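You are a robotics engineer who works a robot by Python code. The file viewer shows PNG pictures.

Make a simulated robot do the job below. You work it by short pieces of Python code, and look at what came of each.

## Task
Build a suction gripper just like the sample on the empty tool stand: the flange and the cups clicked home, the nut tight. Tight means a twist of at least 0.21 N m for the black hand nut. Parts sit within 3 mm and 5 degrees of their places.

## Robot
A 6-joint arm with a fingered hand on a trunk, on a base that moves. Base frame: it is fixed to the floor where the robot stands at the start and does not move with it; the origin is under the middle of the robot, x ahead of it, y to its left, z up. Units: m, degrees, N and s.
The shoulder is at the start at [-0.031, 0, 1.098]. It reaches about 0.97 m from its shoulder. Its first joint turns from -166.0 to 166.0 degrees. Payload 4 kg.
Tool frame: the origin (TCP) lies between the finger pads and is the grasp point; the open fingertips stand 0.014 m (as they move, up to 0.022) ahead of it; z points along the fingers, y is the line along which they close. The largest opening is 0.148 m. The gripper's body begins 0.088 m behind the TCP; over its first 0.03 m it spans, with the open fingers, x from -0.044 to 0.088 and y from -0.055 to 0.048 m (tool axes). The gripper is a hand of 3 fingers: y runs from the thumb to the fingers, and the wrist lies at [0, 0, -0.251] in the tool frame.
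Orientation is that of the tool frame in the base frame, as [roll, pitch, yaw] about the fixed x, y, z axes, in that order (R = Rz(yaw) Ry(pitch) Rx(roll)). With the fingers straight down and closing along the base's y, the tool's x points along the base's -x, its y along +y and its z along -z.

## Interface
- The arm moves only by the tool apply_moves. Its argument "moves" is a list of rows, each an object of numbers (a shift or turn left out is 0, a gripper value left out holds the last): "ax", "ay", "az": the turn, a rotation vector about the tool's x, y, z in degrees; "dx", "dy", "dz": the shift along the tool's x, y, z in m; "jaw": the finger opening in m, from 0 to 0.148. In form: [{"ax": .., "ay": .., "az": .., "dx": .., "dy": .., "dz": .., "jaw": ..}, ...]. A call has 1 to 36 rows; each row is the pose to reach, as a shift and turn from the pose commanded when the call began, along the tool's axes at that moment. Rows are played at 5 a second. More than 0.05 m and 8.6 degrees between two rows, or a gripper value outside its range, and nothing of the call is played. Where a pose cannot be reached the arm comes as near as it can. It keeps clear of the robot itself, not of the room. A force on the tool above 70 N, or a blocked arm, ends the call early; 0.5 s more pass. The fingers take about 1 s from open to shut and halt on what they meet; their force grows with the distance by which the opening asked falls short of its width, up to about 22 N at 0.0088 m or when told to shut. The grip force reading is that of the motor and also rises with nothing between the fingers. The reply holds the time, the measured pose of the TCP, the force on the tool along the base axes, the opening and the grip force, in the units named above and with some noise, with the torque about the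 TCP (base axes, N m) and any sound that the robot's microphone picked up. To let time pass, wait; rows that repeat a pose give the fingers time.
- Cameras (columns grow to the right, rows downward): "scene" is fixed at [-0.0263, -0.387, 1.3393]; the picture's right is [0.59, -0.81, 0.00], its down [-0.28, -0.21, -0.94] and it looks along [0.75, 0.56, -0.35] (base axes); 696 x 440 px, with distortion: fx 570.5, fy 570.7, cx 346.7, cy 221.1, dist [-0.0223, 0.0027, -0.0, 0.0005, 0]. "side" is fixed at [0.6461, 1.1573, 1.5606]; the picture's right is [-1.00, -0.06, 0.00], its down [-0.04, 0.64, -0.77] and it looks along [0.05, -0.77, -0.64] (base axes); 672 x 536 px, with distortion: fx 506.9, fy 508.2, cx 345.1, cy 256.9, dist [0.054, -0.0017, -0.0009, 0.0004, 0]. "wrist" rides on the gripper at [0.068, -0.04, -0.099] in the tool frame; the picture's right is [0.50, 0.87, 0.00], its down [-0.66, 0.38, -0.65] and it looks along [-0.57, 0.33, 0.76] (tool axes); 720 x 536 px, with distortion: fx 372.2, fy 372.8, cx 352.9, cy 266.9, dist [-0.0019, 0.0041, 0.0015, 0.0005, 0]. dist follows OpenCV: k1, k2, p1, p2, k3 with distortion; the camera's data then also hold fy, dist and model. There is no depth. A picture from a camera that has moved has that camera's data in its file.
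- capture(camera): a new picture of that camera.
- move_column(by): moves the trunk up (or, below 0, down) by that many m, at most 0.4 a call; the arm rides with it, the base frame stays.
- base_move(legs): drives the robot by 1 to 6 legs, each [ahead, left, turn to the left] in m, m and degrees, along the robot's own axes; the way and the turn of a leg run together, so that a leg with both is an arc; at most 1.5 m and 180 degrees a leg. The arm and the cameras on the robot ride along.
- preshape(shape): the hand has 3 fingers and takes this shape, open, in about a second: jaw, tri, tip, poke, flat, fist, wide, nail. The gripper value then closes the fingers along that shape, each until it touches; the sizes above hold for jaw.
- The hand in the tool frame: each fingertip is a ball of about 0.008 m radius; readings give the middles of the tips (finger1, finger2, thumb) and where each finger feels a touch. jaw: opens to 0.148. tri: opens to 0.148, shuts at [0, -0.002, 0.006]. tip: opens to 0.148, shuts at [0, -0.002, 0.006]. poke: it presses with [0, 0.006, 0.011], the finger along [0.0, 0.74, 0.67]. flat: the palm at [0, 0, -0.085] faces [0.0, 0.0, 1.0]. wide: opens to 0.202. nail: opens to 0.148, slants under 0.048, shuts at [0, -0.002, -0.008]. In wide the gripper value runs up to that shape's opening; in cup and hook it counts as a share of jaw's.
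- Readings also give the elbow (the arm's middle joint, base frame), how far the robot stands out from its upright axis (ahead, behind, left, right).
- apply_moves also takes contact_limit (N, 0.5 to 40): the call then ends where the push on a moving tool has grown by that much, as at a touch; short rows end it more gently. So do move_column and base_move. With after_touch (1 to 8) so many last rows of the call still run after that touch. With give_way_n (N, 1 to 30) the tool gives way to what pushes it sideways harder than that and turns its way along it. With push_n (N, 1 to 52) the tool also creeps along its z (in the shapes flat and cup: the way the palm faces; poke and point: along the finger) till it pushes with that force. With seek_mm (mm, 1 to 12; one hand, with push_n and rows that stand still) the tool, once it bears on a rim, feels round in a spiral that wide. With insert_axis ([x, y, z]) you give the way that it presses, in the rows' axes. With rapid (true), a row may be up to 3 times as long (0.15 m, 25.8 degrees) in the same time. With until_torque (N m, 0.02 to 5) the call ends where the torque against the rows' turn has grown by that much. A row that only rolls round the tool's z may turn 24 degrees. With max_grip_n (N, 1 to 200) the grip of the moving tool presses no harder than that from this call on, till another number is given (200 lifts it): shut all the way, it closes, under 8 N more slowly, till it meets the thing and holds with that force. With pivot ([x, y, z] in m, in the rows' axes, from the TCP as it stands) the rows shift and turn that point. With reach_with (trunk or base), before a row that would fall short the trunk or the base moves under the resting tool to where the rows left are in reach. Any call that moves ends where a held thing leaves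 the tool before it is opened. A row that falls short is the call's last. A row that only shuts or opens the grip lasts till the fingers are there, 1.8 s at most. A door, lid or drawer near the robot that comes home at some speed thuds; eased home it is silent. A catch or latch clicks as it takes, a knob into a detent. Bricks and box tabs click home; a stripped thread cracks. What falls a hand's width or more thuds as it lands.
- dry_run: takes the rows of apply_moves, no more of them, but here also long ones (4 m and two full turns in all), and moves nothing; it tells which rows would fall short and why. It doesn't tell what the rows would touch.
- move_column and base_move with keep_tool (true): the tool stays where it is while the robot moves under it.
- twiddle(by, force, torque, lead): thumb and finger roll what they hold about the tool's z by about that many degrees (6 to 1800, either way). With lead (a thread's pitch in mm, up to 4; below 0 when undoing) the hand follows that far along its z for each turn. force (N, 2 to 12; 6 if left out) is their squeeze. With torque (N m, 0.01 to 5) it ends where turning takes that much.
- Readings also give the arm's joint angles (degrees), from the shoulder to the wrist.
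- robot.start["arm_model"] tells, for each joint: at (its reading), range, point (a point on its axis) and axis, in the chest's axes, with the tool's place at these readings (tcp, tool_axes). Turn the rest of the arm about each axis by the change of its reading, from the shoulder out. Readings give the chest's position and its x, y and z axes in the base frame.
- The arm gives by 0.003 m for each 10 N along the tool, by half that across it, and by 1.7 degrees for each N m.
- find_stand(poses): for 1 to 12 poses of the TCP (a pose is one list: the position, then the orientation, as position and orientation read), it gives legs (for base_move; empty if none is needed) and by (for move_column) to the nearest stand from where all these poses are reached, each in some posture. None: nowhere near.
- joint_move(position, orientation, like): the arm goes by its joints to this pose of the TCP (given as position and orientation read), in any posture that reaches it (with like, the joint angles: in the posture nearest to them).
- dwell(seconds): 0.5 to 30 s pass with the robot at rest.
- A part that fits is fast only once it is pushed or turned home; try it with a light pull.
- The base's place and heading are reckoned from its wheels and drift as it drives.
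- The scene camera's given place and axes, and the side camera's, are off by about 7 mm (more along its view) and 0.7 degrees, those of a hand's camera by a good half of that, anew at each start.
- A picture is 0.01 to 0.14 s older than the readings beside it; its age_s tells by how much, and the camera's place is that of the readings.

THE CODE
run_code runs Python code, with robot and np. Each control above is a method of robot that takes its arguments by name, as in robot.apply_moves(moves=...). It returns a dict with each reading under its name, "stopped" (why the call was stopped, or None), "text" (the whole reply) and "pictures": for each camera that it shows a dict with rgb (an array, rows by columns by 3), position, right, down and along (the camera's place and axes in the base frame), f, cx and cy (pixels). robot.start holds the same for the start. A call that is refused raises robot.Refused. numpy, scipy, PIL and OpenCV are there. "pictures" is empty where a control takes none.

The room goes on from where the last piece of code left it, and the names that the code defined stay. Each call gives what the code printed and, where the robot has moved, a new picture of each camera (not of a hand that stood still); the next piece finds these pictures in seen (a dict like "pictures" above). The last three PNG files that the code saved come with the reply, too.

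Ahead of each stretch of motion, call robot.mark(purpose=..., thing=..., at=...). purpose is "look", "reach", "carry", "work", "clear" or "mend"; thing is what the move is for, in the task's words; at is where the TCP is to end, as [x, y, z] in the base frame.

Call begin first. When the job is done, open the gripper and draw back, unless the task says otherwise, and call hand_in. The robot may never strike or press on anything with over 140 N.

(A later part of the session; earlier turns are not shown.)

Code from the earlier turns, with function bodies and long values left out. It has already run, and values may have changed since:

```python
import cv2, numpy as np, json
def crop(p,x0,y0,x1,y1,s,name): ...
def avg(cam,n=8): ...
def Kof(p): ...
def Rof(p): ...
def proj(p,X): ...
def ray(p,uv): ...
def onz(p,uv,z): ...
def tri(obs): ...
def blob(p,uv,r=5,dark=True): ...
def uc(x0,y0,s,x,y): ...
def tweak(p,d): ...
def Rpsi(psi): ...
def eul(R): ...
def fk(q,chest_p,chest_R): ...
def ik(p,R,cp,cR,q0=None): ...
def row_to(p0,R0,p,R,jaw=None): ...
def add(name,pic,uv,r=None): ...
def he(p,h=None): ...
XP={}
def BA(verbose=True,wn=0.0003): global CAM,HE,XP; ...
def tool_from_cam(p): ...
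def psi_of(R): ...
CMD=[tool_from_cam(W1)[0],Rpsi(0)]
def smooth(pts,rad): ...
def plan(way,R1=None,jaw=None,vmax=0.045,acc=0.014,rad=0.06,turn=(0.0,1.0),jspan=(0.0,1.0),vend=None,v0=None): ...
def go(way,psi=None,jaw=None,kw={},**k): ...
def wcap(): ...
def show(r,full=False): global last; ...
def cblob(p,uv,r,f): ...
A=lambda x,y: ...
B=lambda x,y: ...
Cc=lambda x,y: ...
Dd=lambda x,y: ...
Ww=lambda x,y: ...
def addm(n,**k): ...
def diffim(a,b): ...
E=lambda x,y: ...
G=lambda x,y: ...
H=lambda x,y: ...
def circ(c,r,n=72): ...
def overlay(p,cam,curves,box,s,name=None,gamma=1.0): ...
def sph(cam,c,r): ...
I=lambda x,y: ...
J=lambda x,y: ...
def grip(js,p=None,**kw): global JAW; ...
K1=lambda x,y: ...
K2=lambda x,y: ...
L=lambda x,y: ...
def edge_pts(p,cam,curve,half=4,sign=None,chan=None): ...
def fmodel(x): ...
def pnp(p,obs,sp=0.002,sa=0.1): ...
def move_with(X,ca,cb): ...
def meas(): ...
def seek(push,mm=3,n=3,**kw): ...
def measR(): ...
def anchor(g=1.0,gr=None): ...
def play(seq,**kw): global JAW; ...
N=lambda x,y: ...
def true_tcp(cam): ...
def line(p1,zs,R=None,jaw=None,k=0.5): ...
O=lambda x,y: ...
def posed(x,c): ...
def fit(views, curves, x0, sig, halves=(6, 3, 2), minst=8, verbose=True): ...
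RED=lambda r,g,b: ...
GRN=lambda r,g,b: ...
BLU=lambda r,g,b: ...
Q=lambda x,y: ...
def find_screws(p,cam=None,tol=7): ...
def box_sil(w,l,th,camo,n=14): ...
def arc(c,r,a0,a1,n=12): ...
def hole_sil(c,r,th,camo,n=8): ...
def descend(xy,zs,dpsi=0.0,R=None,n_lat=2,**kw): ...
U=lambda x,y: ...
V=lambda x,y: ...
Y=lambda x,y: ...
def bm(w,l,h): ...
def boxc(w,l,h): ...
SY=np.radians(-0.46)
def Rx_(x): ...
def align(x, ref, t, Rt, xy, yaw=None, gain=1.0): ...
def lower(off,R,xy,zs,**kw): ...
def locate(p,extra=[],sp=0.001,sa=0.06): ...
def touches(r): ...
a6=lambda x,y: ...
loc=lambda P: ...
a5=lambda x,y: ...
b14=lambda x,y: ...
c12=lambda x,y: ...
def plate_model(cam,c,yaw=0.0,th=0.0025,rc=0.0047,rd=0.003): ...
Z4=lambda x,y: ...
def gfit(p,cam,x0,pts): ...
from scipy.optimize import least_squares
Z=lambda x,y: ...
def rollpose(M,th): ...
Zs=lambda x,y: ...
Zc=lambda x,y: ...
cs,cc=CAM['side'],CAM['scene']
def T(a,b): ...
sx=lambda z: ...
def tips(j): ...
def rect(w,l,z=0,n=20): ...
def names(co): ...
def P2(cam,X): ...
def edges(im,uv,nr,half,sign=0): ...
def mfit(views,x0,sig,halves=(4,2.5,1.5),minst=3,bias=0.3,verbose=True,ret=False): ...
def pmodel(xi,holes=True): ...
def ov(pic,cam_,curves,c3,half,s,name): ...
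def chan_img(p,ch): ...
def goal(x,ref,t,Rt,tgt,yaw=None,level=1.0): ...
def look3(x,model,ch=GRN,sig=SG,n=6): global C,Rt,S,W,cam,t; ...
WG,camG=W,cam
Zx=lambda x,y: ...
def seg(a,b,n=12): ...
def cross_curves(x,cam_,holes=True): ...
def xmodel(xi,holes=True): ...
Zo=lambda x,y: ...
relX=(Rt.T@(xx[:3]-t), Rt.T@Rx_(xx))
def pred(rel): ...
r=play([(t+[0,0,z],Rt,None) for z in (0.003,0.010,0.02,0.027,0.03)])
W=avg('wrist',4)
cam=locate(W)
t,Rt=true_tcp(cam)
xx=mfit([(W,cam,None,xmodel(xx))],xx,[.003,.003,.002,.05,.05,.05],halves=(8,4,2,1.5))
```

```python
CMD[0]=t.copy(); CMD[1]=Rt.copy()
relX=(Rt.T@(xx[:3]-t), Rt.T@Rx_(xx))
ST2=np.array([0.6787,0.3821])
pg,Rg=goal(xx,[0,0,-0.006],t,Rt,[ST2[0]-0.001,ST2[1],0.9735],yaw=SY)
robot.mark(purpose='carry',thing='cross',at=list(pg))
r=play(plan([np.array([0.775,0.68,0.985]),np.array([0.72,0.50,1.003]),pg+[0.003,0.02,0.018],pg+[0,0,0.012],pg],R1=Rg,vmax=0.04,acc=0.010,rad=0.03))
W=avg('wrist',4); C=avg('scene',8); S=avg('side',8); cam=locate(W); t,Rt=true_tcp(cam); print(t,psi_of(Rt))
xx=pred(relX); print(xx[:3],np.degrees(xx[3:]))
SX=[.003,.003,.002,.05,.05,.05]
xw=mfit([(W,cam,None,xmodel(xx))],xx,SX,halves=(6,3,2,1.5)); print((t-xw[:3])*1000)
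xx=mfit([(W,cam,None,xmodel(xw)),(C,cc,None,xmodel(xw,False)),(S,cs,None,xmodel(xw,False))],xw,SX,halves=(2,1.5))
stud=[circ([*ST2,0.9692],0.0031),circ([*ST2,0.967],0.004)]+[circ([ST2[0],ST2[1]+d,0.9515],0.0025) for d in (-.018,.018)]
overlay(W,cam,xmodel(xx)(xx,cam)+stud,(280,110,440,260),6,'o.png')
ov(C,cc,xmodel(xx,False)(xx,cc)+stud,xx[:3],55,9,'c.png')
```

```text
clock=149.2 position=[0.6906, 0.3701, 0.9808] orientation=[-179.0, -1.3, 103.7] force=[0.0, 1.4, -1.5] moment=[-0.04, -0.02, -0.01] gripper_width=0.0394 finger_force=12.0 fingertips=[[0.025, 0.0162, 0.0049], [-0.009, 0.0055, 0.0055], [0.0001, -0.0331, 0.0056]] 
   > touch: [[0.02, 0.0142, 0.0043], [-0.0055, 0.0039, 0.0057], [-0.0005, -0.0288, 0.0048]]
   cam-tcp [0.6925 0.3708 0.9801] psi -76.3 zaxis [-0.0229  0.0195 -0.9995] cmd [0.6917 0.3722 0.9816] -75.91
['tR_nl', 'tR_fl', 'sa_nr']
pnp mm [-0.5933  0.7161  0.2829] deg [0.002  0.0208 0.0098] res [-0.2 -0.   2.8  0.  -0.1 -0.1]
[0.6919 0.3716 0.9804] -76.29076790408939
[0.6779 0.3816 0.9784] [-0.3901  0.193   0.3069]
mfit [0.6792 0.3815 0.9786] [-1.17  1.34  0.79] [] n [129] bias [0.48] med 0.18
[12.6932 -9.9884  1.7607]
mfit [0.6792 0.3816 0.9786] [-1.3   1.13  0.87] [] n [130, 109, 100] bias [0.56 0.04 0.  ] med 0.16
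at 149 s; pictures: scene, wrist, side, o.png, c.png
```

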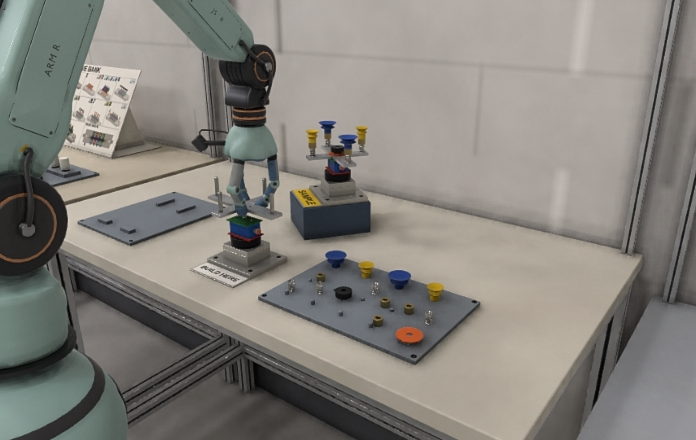

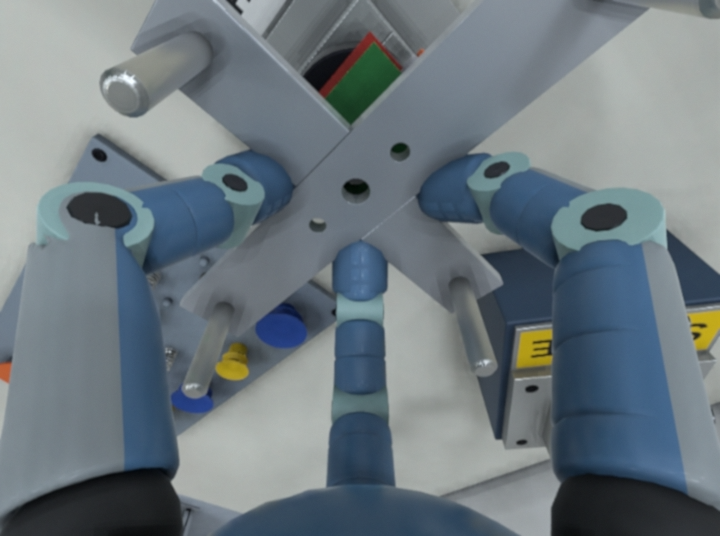

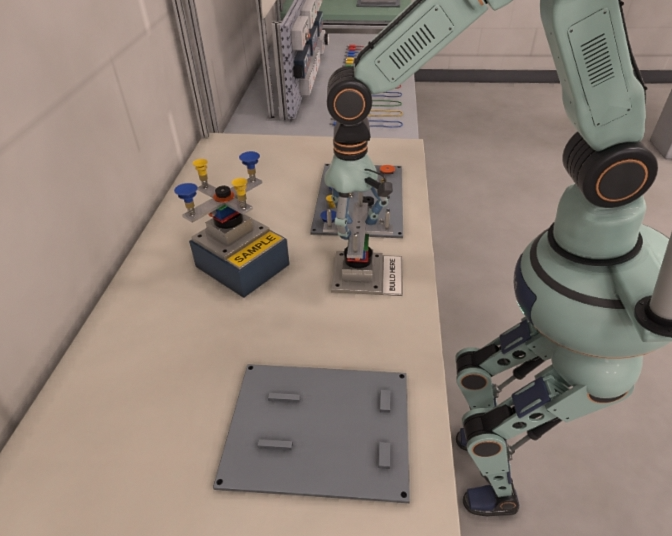

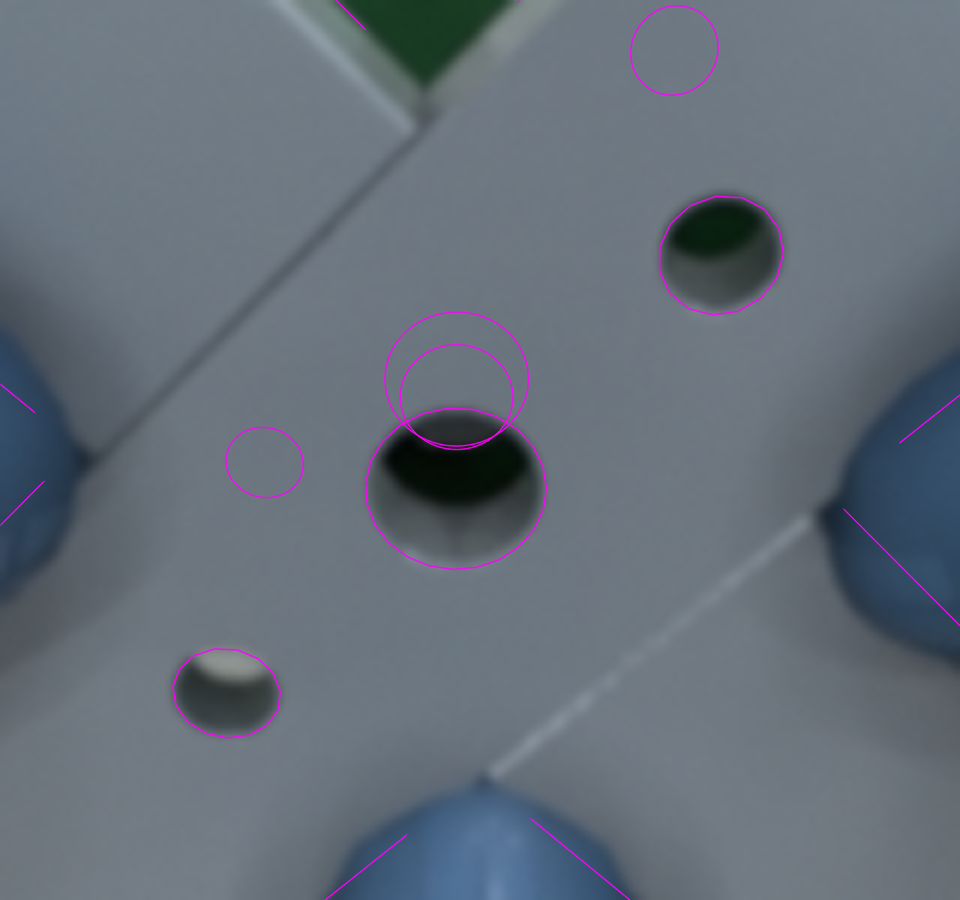

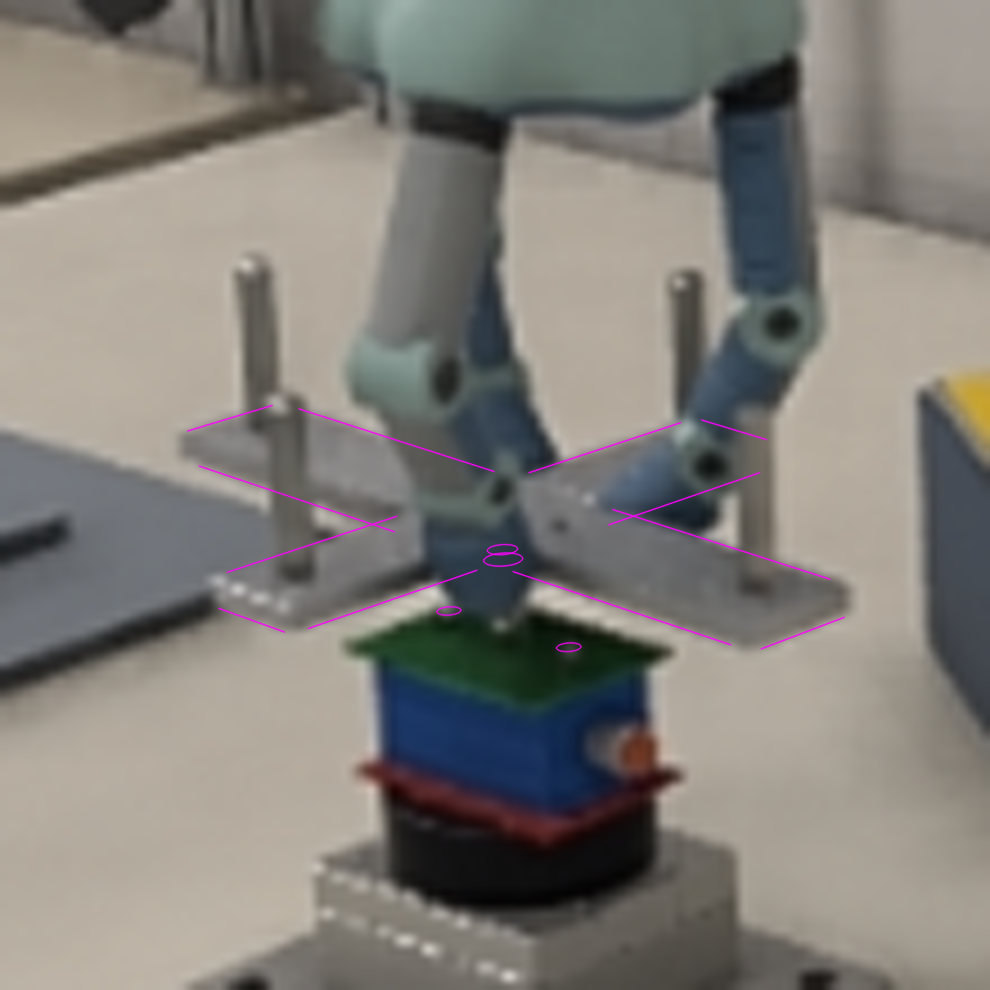

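```python
CMD[0]=t.copy(); CMD[1]=Rt.copy()
relX=(Rt.T@(xx[:3]-t), Rt.T@Rx_(xx))
pg,Rg=goal(xx,[0,0,-0.006],t,Rt,[ST2[0]-0.0002,ST2[1]+0.0001,0.9712],yaw=SY)
print(pg-t)
robot.mark(purpose='carry',thing='cross',at=list(pg-[0,0,0.011]))
r=play([(pg,Rg,None)]+[(pg-[0,0,z],Rg,None) for z in (0.0015,0.0035,0.006,0.009,0.011)],contact_limit=3)
def lookX():
    global W,C,S,cam,t,Rt,xx,relX
    W=avg('wrist',4); C=avg('scene',6); S=avg('side',6); cam=locate(W); t,Rt=true_tcp(cam); print(t,psi_of(Rt))
    x=pred(relX)
    xw=mfit([(W,cam,None,xmodel(x))],x,SX,halves=(6,3,2,1.5))
    xx=mfit([(W,cam,None,xmodel(xw)),(C,cc,None,xmodel(xw,False)),(S,cs,None,xmodel(xw,False))],xw,SX,halves=(2,1.5))
    relX=(Rt.T@(xx[:3]-t), Rt.T@Rx_(xx)); print((t-xx[:3])*1000)
    overlay(W,cam,xmodel(xx)(xx,cam)+stud,(280,110,440,260),6,'o.png')
    ov(C,cc,[],xx[:3],55,9,'c.png')
lookX()
```

```text
[-0.0005  0.001  -0.001 ]
clock=150.8 position=[0.6919, 0.3722, 0.9695] orientation=[-179.9, -0.2, 105.1] force=[-0.6, 0.0, -1.2] moment=[0.01, -0.04, 0.0] gripper_width=0.04 finger_force=12.4 fingertips=[[0.025, 0.0162, 0.0049], [-0.0081, 0.0058, 0.0063], [0.0005, -0.0323, 0.0045]] 
   > touch: [[0.0198, 0.0142, 0.005], [-0.0055, 0.0035, 0.0057], [0.0001, -0.0283, 0.0052]]
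   cam-tcp [0.6918 0.3734 0.97  ] psi -74.98 zaxis [-0.0017  0.0048 -1.    ] cmd [0.6914 0.3725 0.9684] -75.02
['tR_nl', 'tR_fl', 'sa_nr']
pnp mm [-0.3385 -0.4666 -0.2184] deg [-0.009   0.017   0.0026] res [-0.1  0.   0.1  0.  -0.  -0.1]
[0.6914 0.373  0.9698] -74.97871544384581
mfit [0.6786 0.3826 0.9676] [ 0.14  0.54 -0.37] [] n [123] bias [0.52] med 0.16
mfit [0.6786 0.3826 0.9676] [ 0.01  0.26 -0.29] [] n [126, 98, 90] bias [0.56 0.01 0.08] med 0.17
[12.8116 -9.6714  2.2257]
at 151 s; pictures: scene, wrist, side, o.png, c.png
```

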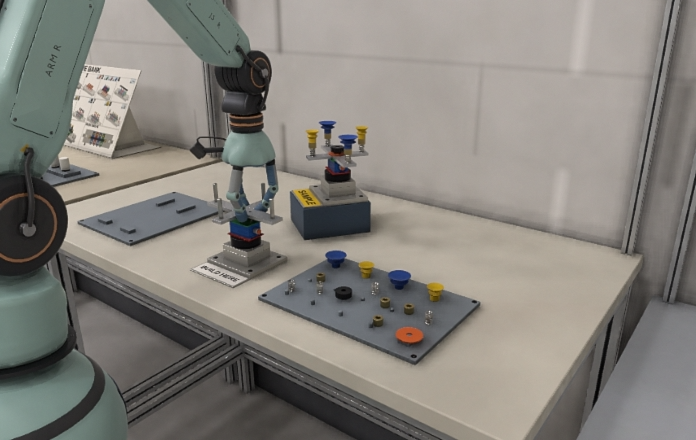

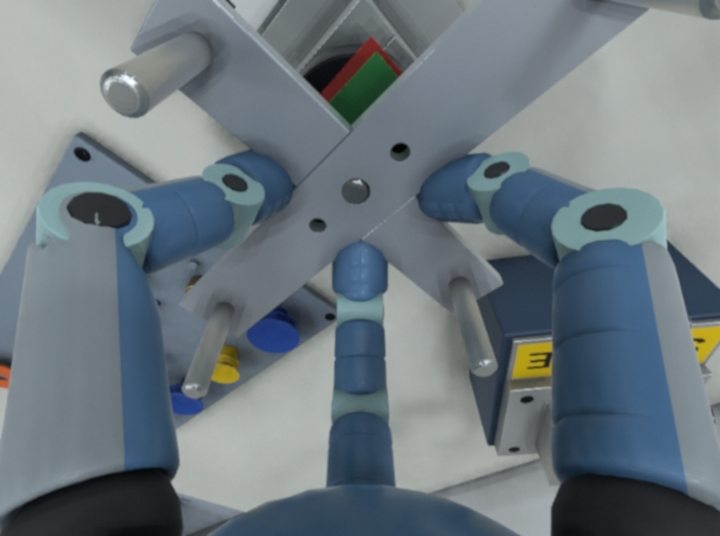

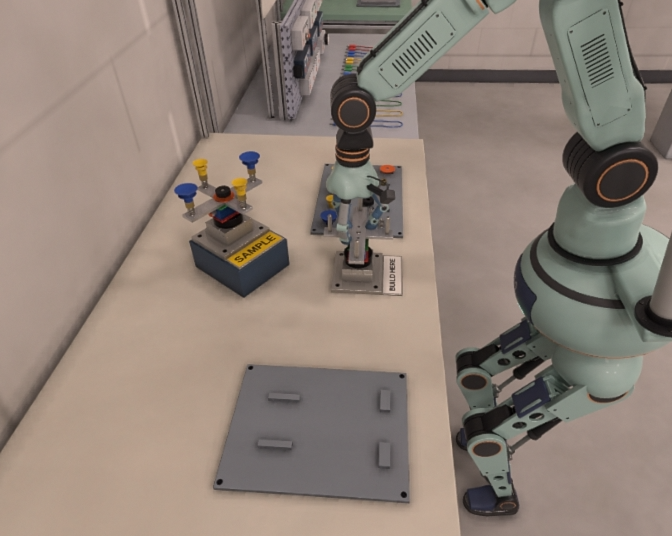

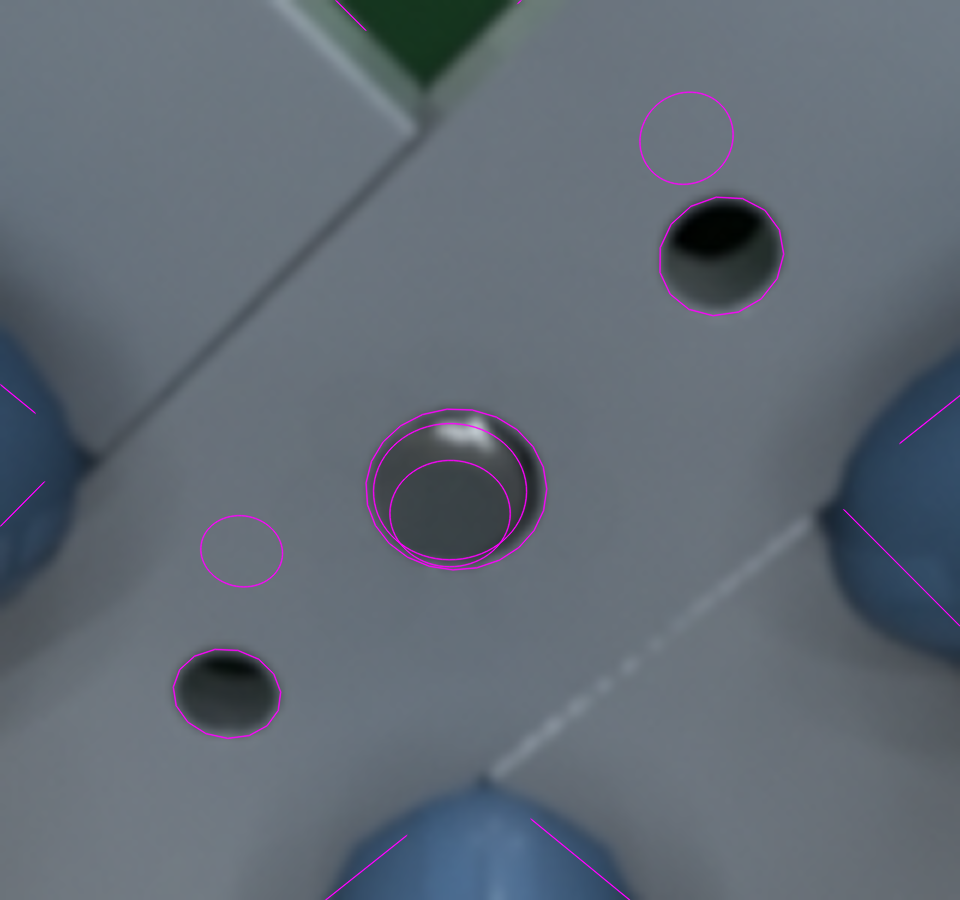

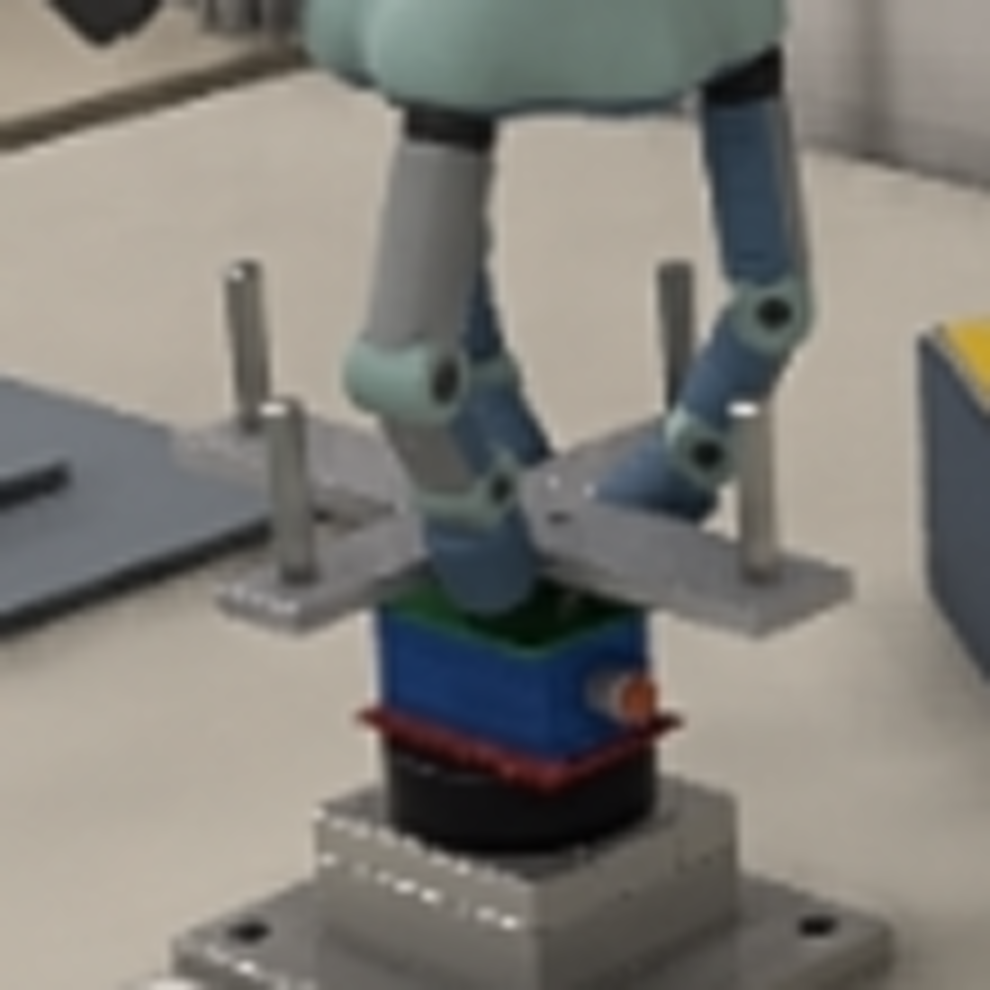

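```python
CMD[0]=t.copy(); CMD[1]=Rt.copy()
pg=t+[0.0,-0.0003,-0.0063]
robot.mark(purpose='carry',thing='cross',at=list(pg))
r=play([(t+(pg-t)*u,Rt,None) for u in (0.35,0.7,1.0)],contact_limit=3)
lookX()
```

```text
clock=151.9 position=[0.6903, 0.3717, 0.9632] orientation=[-179.9, -0.2, 105.1] force=[-0.3, -1.0, 0.4] moment=[-0.06, -0.01, -0.02] gripper_width=0.039 finger_force=12.1 fingertips=[[0.0244, 0.0159, 0.0048], [-0.0081, 0.0058, 0.0063], [0.0005, -0.0323, 0.0045]] 
   > touch: [[0.0208, 0.0136, 0.0053], [-0.0061, 0.0035, 0.0069], [0.0, -0.0269, 0.0053]]
   cam-tcp [0.6908 0.3724 0.9631] psi -74.95 zaxis [-0.0033  0.0044 -1.    ] cmd [0.6914 0.3727 0.9635] -74.98
['tR_nl', 'tR_fl', 'sa_nr']
pnp mm [ 0.149  -0.0281 -0.2846] deg [ 0.0076 -0.0137 -0.0193] res [ 0.1 -0.1  0.1  0.1 -0.1  0. ]
[0.6909 0.3724 0.9628] -74.96830246408611
mfit [0.6787 0.382  0.9605] [0.12 1.16 0.48] [] n [114] bias [0.38] med 0.16
mfit [0.6786 0.3821 0.9606] [0.05 1.03 0.57] [] n [114, 105, 90] bias [0.4  0.08 0.09] med 0.16
[12.2919 -9.6676  2.1963]
at 152 s; pictures: scene, wrist, side, o.png, c.png
```

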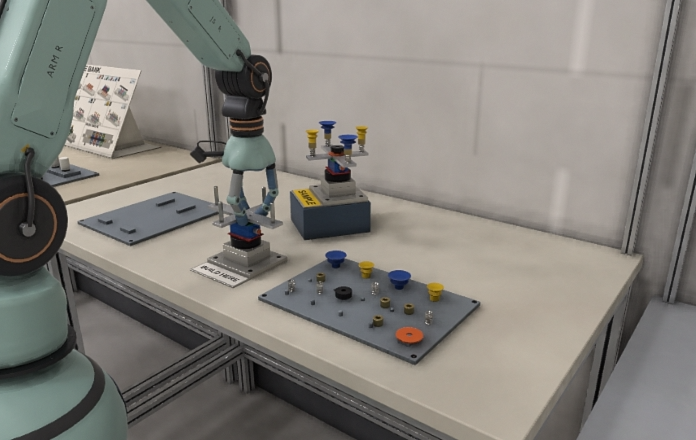

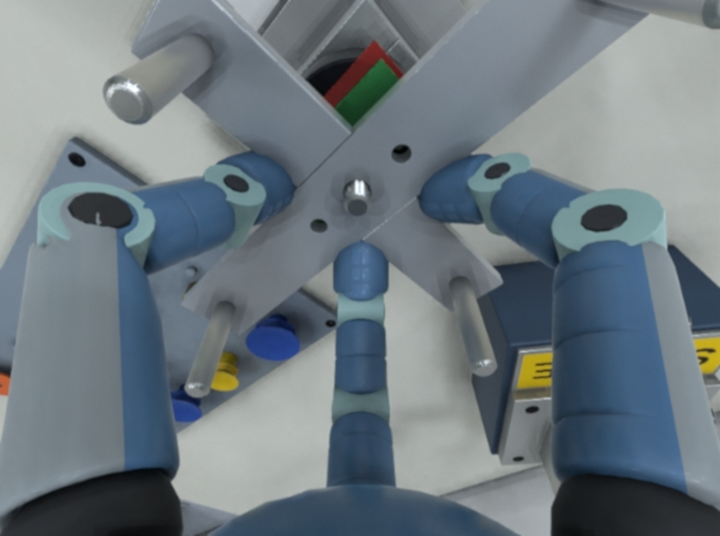

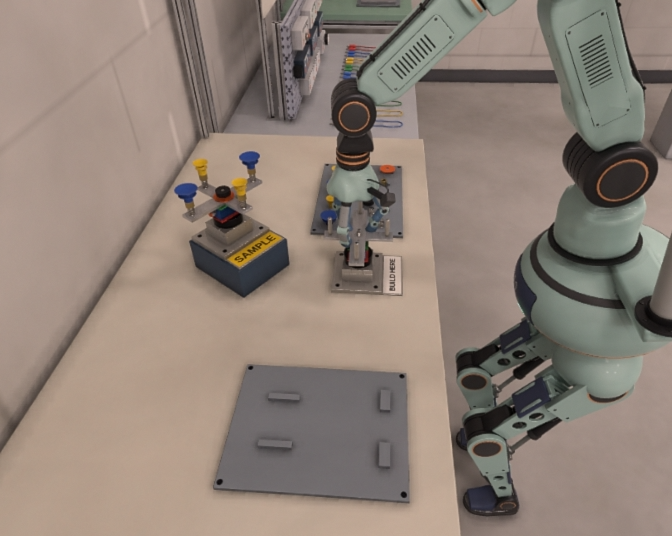

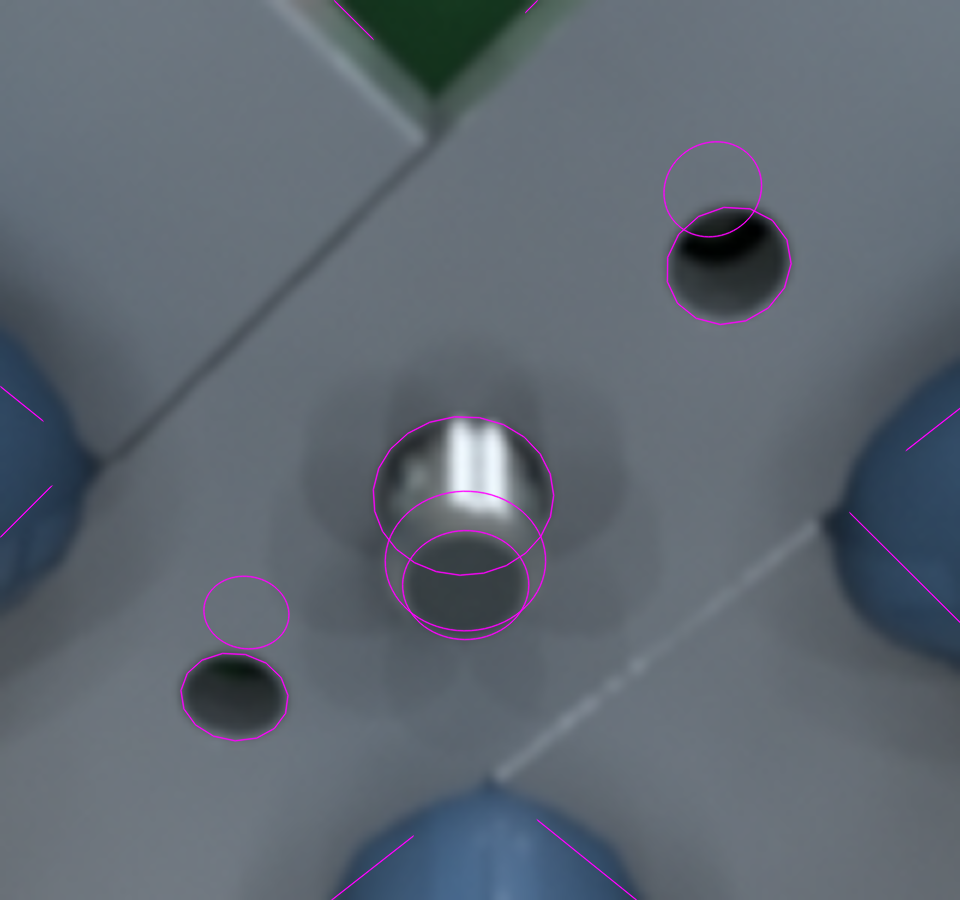

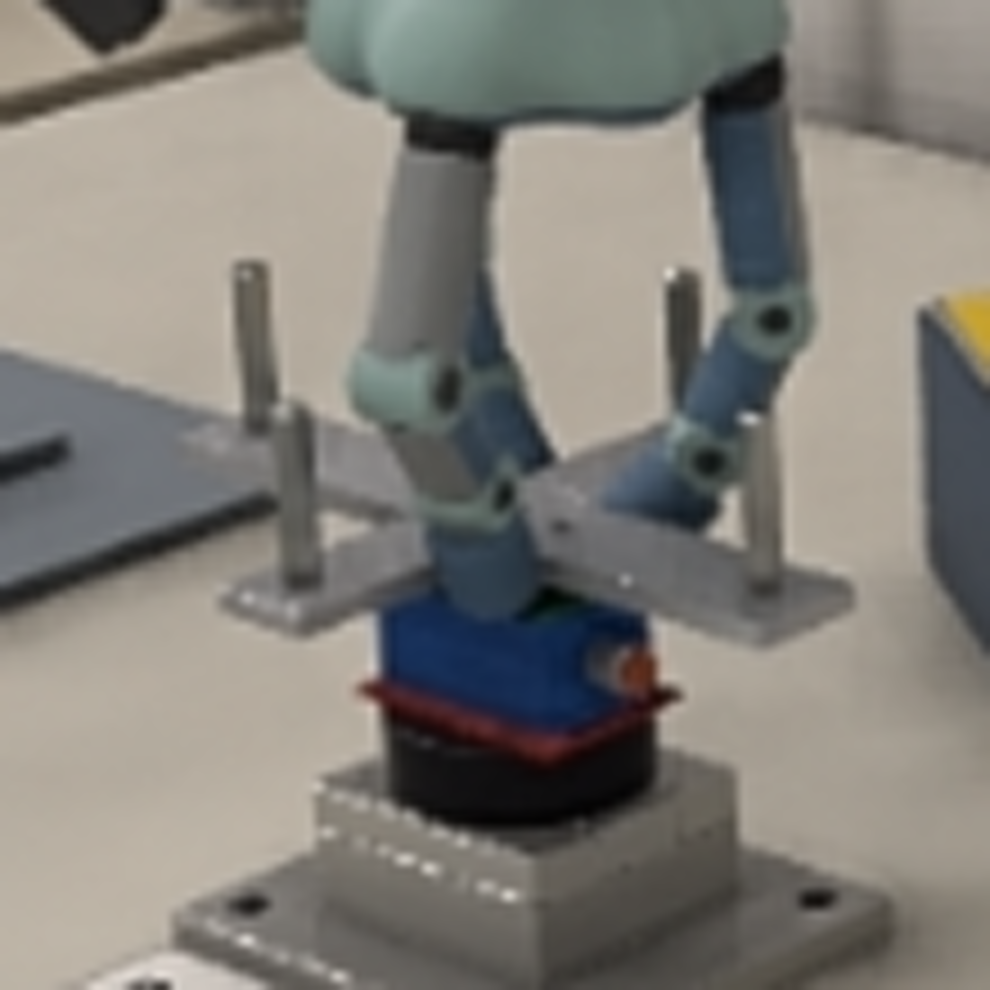

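```python
CMD[0]=t.copy(); CMD[1]=Rt.copy()
robot.mark(purpose='clear',thing='cross',at=list(t))
r=grip([0.062],max_grip_n=200)
W=avg('wrist',4); C=avg('scene',6); S=avg('side',6); cam=locate(W); t,Rt=true_tcp(cam); print(t,psi_of(Rt))
x=np.r_[ST2,0.9537,np.radians(SY),0,0]
xw=mfit([(W,cam,None,xmodel(x))],x,SX,halves=(10,6,3,2,1.5))
xx=mfit([(W,cam,None,xmodel(xw)),(C,cc,None,xmodel(xw,False)),(S,cs,None,xmodel(xw,False))],xw,SX,halves=(2,1.5))
overlay(W,cam,xmodel(xx)(xx,cam)+stud,(280,100,440,250),6,'o.png')
ov(C,cc,[],xx[:3],55,9,'c.png')
```

```text
clock=153.2 position=[0.6903, 0.3719, 0.963] orientation=[-179.9, -0.2, 105.1] force=[0.2, -0.2, 0.5] moment=[0.03, 0.01, 0.04] gripper_width=0.0646 finger_force=0.1 fingertips=[[0.0332, 0.0203, 0.0042], [-0.0333, 0.0198, 0.0067], [0.0003, -0.0405, 0.0055]] 
   > mean force: [-0.22, 0.09, 0.32]
   cam-tcp [0.6908 0.3726 0.9628] psi -74.94 zaxis [-0.004  0.005 -1.   ] cmd [0.6909 0.3724 0.9628] -74.97
['tR_nl', 'tR_fl', 'sa_nr']
pnp mm [ 0.212   0.028  -0.2174] deg [ 0.0112 -0.0092 -0.0165] res [-0.  -0.1  0.5  0.1 -0.3  0.1]
[0.691  0.3726 0.9626] -74.95540243600075
mfit [0.679  0.3823 0.9536] [-0.16  0.22  0.19] [] n [126] bias [0.28] med 0.19
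mfit [0.679  0.3823 0.9536] [-0.22  0.08  0.16] [] n [126, 106, 96] bias [0.28 0.09 0.08] med 0.18
at 153 s; pictures: scene, wrist, side, o.png, c.png
```

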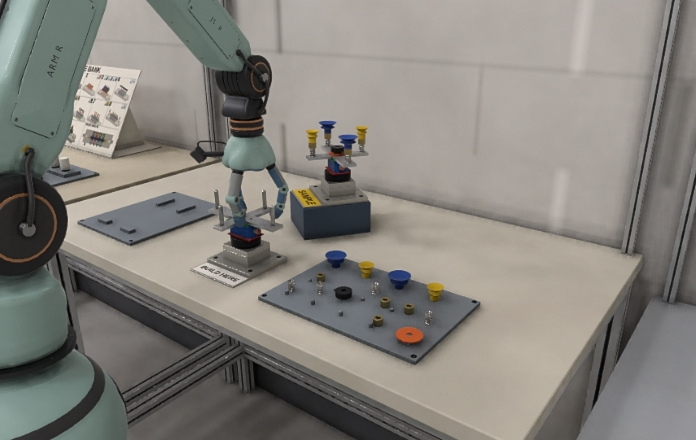

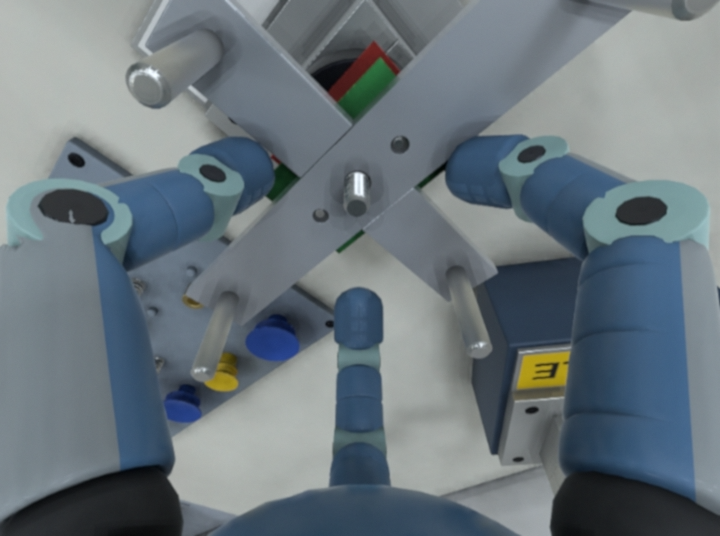

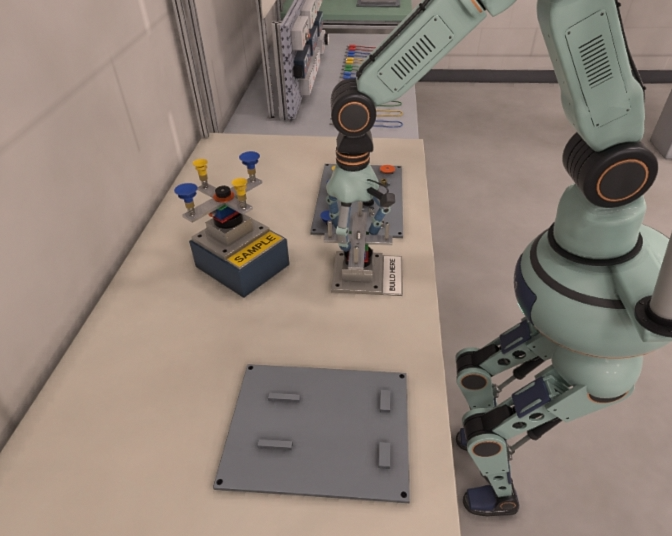

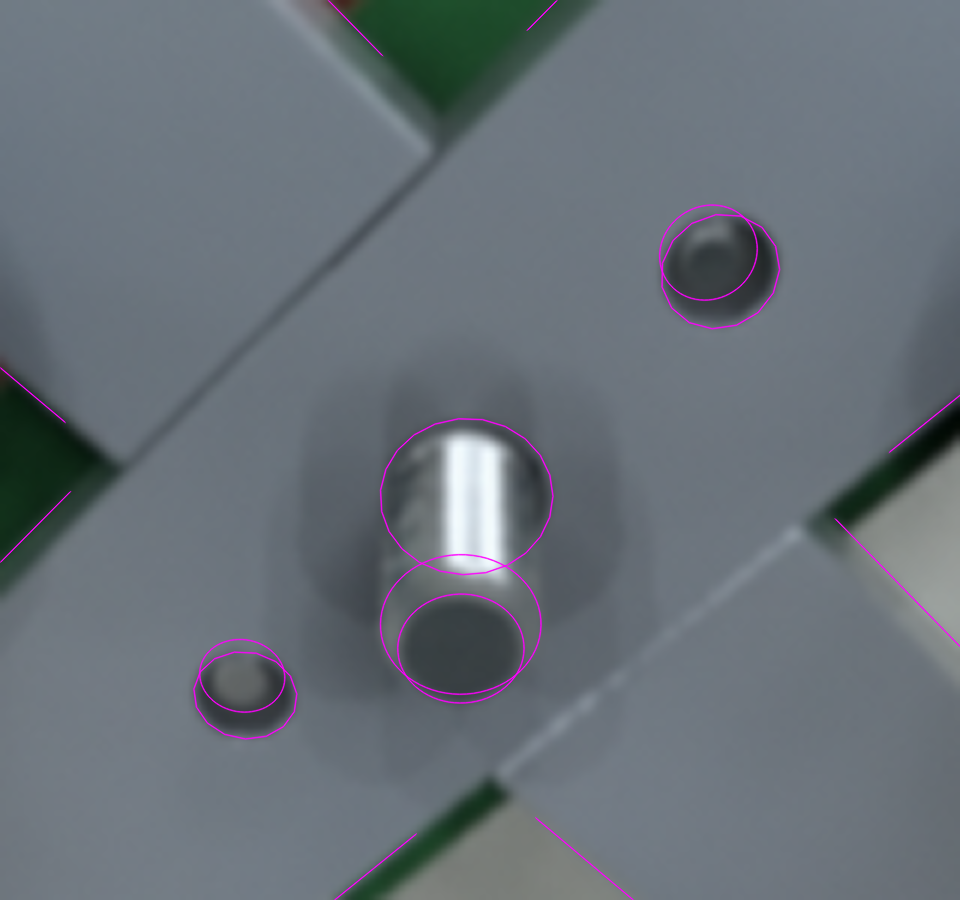

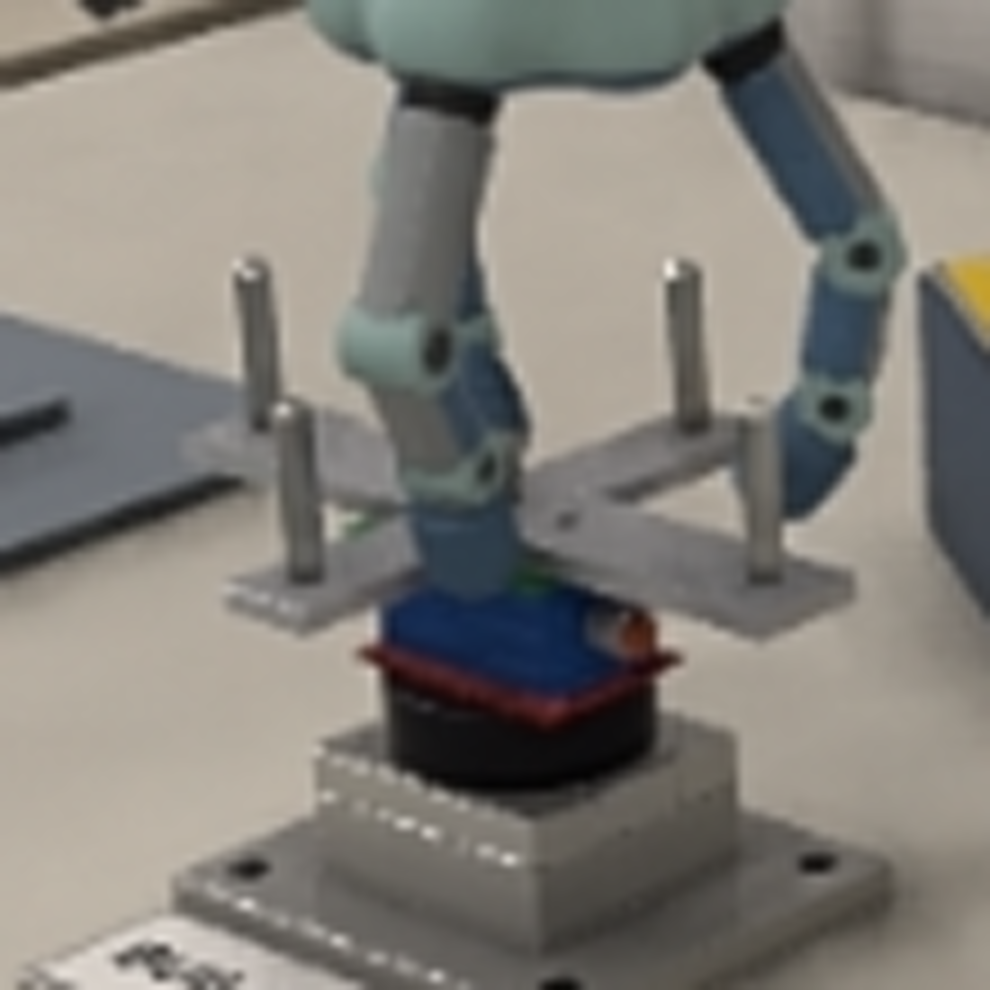

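```python
XCROSS=xx.copy()
C=avg('scene',16); S=avg('side',16)
crop(C,255,240,485,365,6,'c.png')
crop(S,305,155,410,240,11,'s.png')
crop(WG,225,285,525,480,4,'w.png')
```

```text
at 153 s; pictures: c.png, s.png, w.png
```

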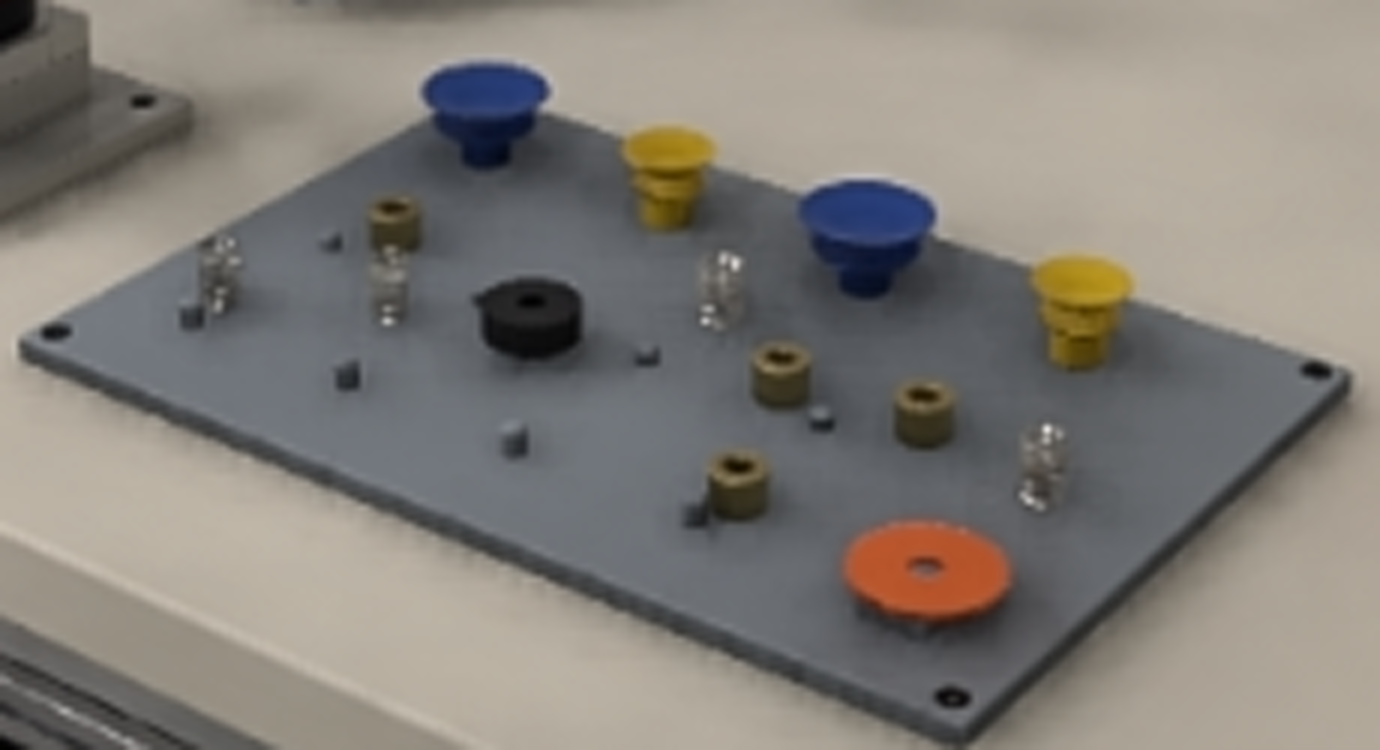

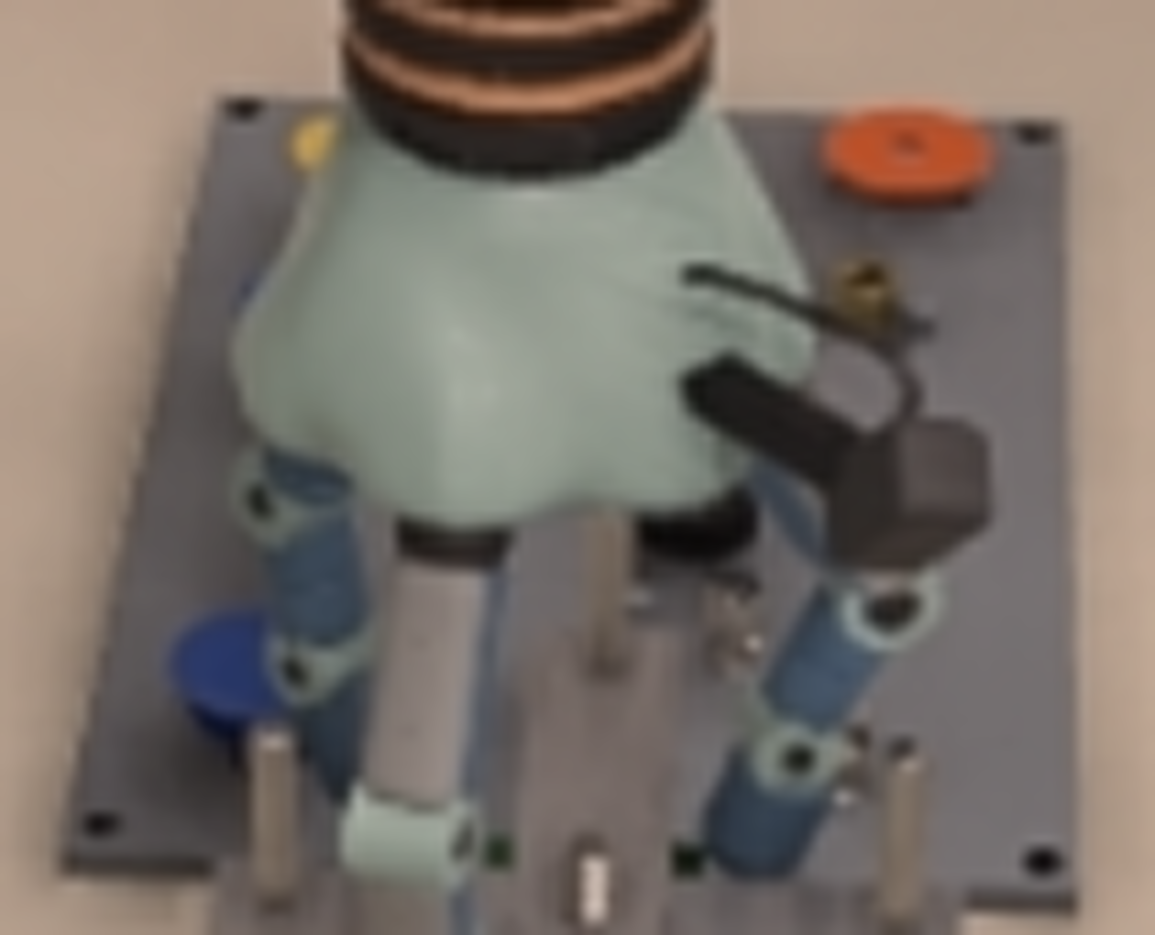

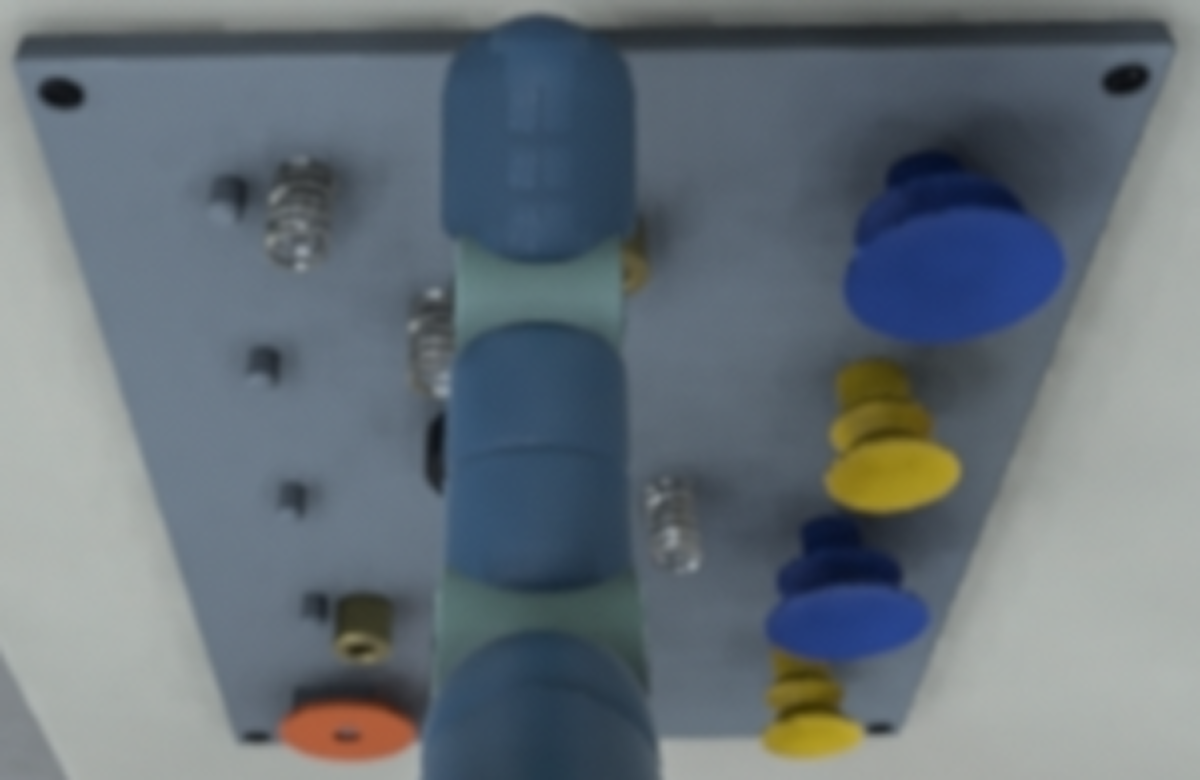

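```python
Zc=lambda x,y: uc(255,240,6,x,y); Zw=lambda x,y: uc(225,285,4,x,y)
SP={}
for n,b,tp,w in [('s1',(222,303),(218,248),((303,178),(295,245))),('s2',(389,315),(388,255),None),('s3',(722,322),(722,262),((668,493),(678,555))),('s4',(1040,500),(1045,435),None)]:
    B=np.array(onz(cc,Zc(*b),0.867)); SP[n]=B; print(n,B.round(4),np.array(onz(cc,Zc(*tp),0.887)).round(4))
    if w: print('   ',tri([(cc,Zc(*b)),(camG,Zw(*w[0]))])[0],tri([(cc,Zc(*tp)),(camG,Zw(*w[1]))])[0])
PEG=[np.array(onz(cc,Zc(*q),0.872)) for q in [(191,307),(331,235),(347,368),(513,432),(646,347),(820,411),(694,507),(483,297)]]
for p_ in PEG: print(p_.round(4))
print(tri([(cc,Zc(191,307)),(camG,Zw(224,208))])[0], tri([(cc,Zc(347,368)),(camG,Zw(261,372))])[0])
print({k:XP[k].round(4) for k in ['washer','nut','b1','b2','b3','b4','cB1','cY1','cB2','cY2','tR_nl','tR_nr','tR_fr','tR_fl']})
from PIL import Image, ImageDraw
def draw_map(extra=[],name='map.png'):
    im=Image.new('RGB',(1000,800),'white'); d=ImageDraw.Draw(im)
    f=lambda p:(500-(p[1]-0.11)*3000,400-(p[0]-0.685)*3000)
    def cr(p,r_,col,lab=''):
        u,v=f(p); d.ellipse([u-r_*3000,v-r_*3000,u+r_*3000,v+r_*3000],outline=col,width=2); d.text((u+r_*3000,v),lab,fill=col)
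    for k,r_,col in [('washer',.02,'orange'),('nut',.013,'black'),('b1',.007,'brown'),('b2',.007,'brown'),('b3',.007,'brown'),('b4',.007,'brown'),('cB1',.02,'blue'),('cB2',.02,'blue'),('cY1',.014,'gold'),('cY2',.014,'gold')]: cr(XP[k],r_,col,k)
    for k in SP: cr(SP[k],.0055,'gray',k)
    for p_ in PEG: cr(p_,.003,'red')
    for k in ['tR_nl','tR_nr','tR_fr','tR_fl']: cr(XP[k],.004,'black')
    for p_,r_ in extra: cr(p_,r_,'green')
    im.save(name)
draw_map()
```

```text
s1 [0.6327 0.2246 0.867 ] [0.6292 0.2219 0.887 ]
    [0.632  0.224  0.8674] [0.6325 0.2253 0.8844]
s2 [0.6557 0.1814 0.867 ] [0.6546 0.1803 0.887 ]
s3 [0.7089 0.1026 0.867 ] [0.7073 0.1019 0.887 ]
    [0.7086 0.102  0.8677] [0.7099 0.1039 0.885 ]
s4 [ 0.6784 -0.0173  0.867 ] [ 0.6775 -0.0182  0.887 ]
[0.6188 0.2236 0.872 ]
[0.6767 0.2206 0.872 ]
[0.6183 0.1654 0.872 ]
[0.6181 0.1079 0.872 ]
[0.6767 0.1063 0.872 ]
[0.6757 0.0485 0.872 ]
[0.6158 0.0481 0.872 ]
[0.6729 0.1606 0.872 ]
[0.6173 0.2223 0.873 ] [0.6171 0.1648 0.8724]
{'washer': array([ 0.6192, -0.0182,  0.8777]), 'nut': array([0.6649, 0.1373, 0.8816]), 'b1': array([0.6905, 0.2077, 0.8793]), 'b2': array([0.6826, 0.0658, 0.8793]), 'b3': array([0.688 , 0.0243, 0.8793]), 'b4': array([0.6289, 0.0436, 0.8793]), 'cB1': array([0.752 , 0.2215, 0.8912]), 'cY1': array([0.7517, 0.1514, 0.8912]), 'cB2': array([0.7507, 0.0815, 0.891 ]), 'cY2': array([0.7505, 0.0114, 0.8911]), 'tR_nl': array([0.5907, 0.2498, 0.8678]), 'tR_nr': array([ 0.5884, -0.0444,  0.8677]), 'tR_fr': array([ 0.7822, -0.046 ,  0.8678]), 'tR_fl': array([0.7847, 0.248 , 0.8677])}
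at 153 s; pictures: map.png
```

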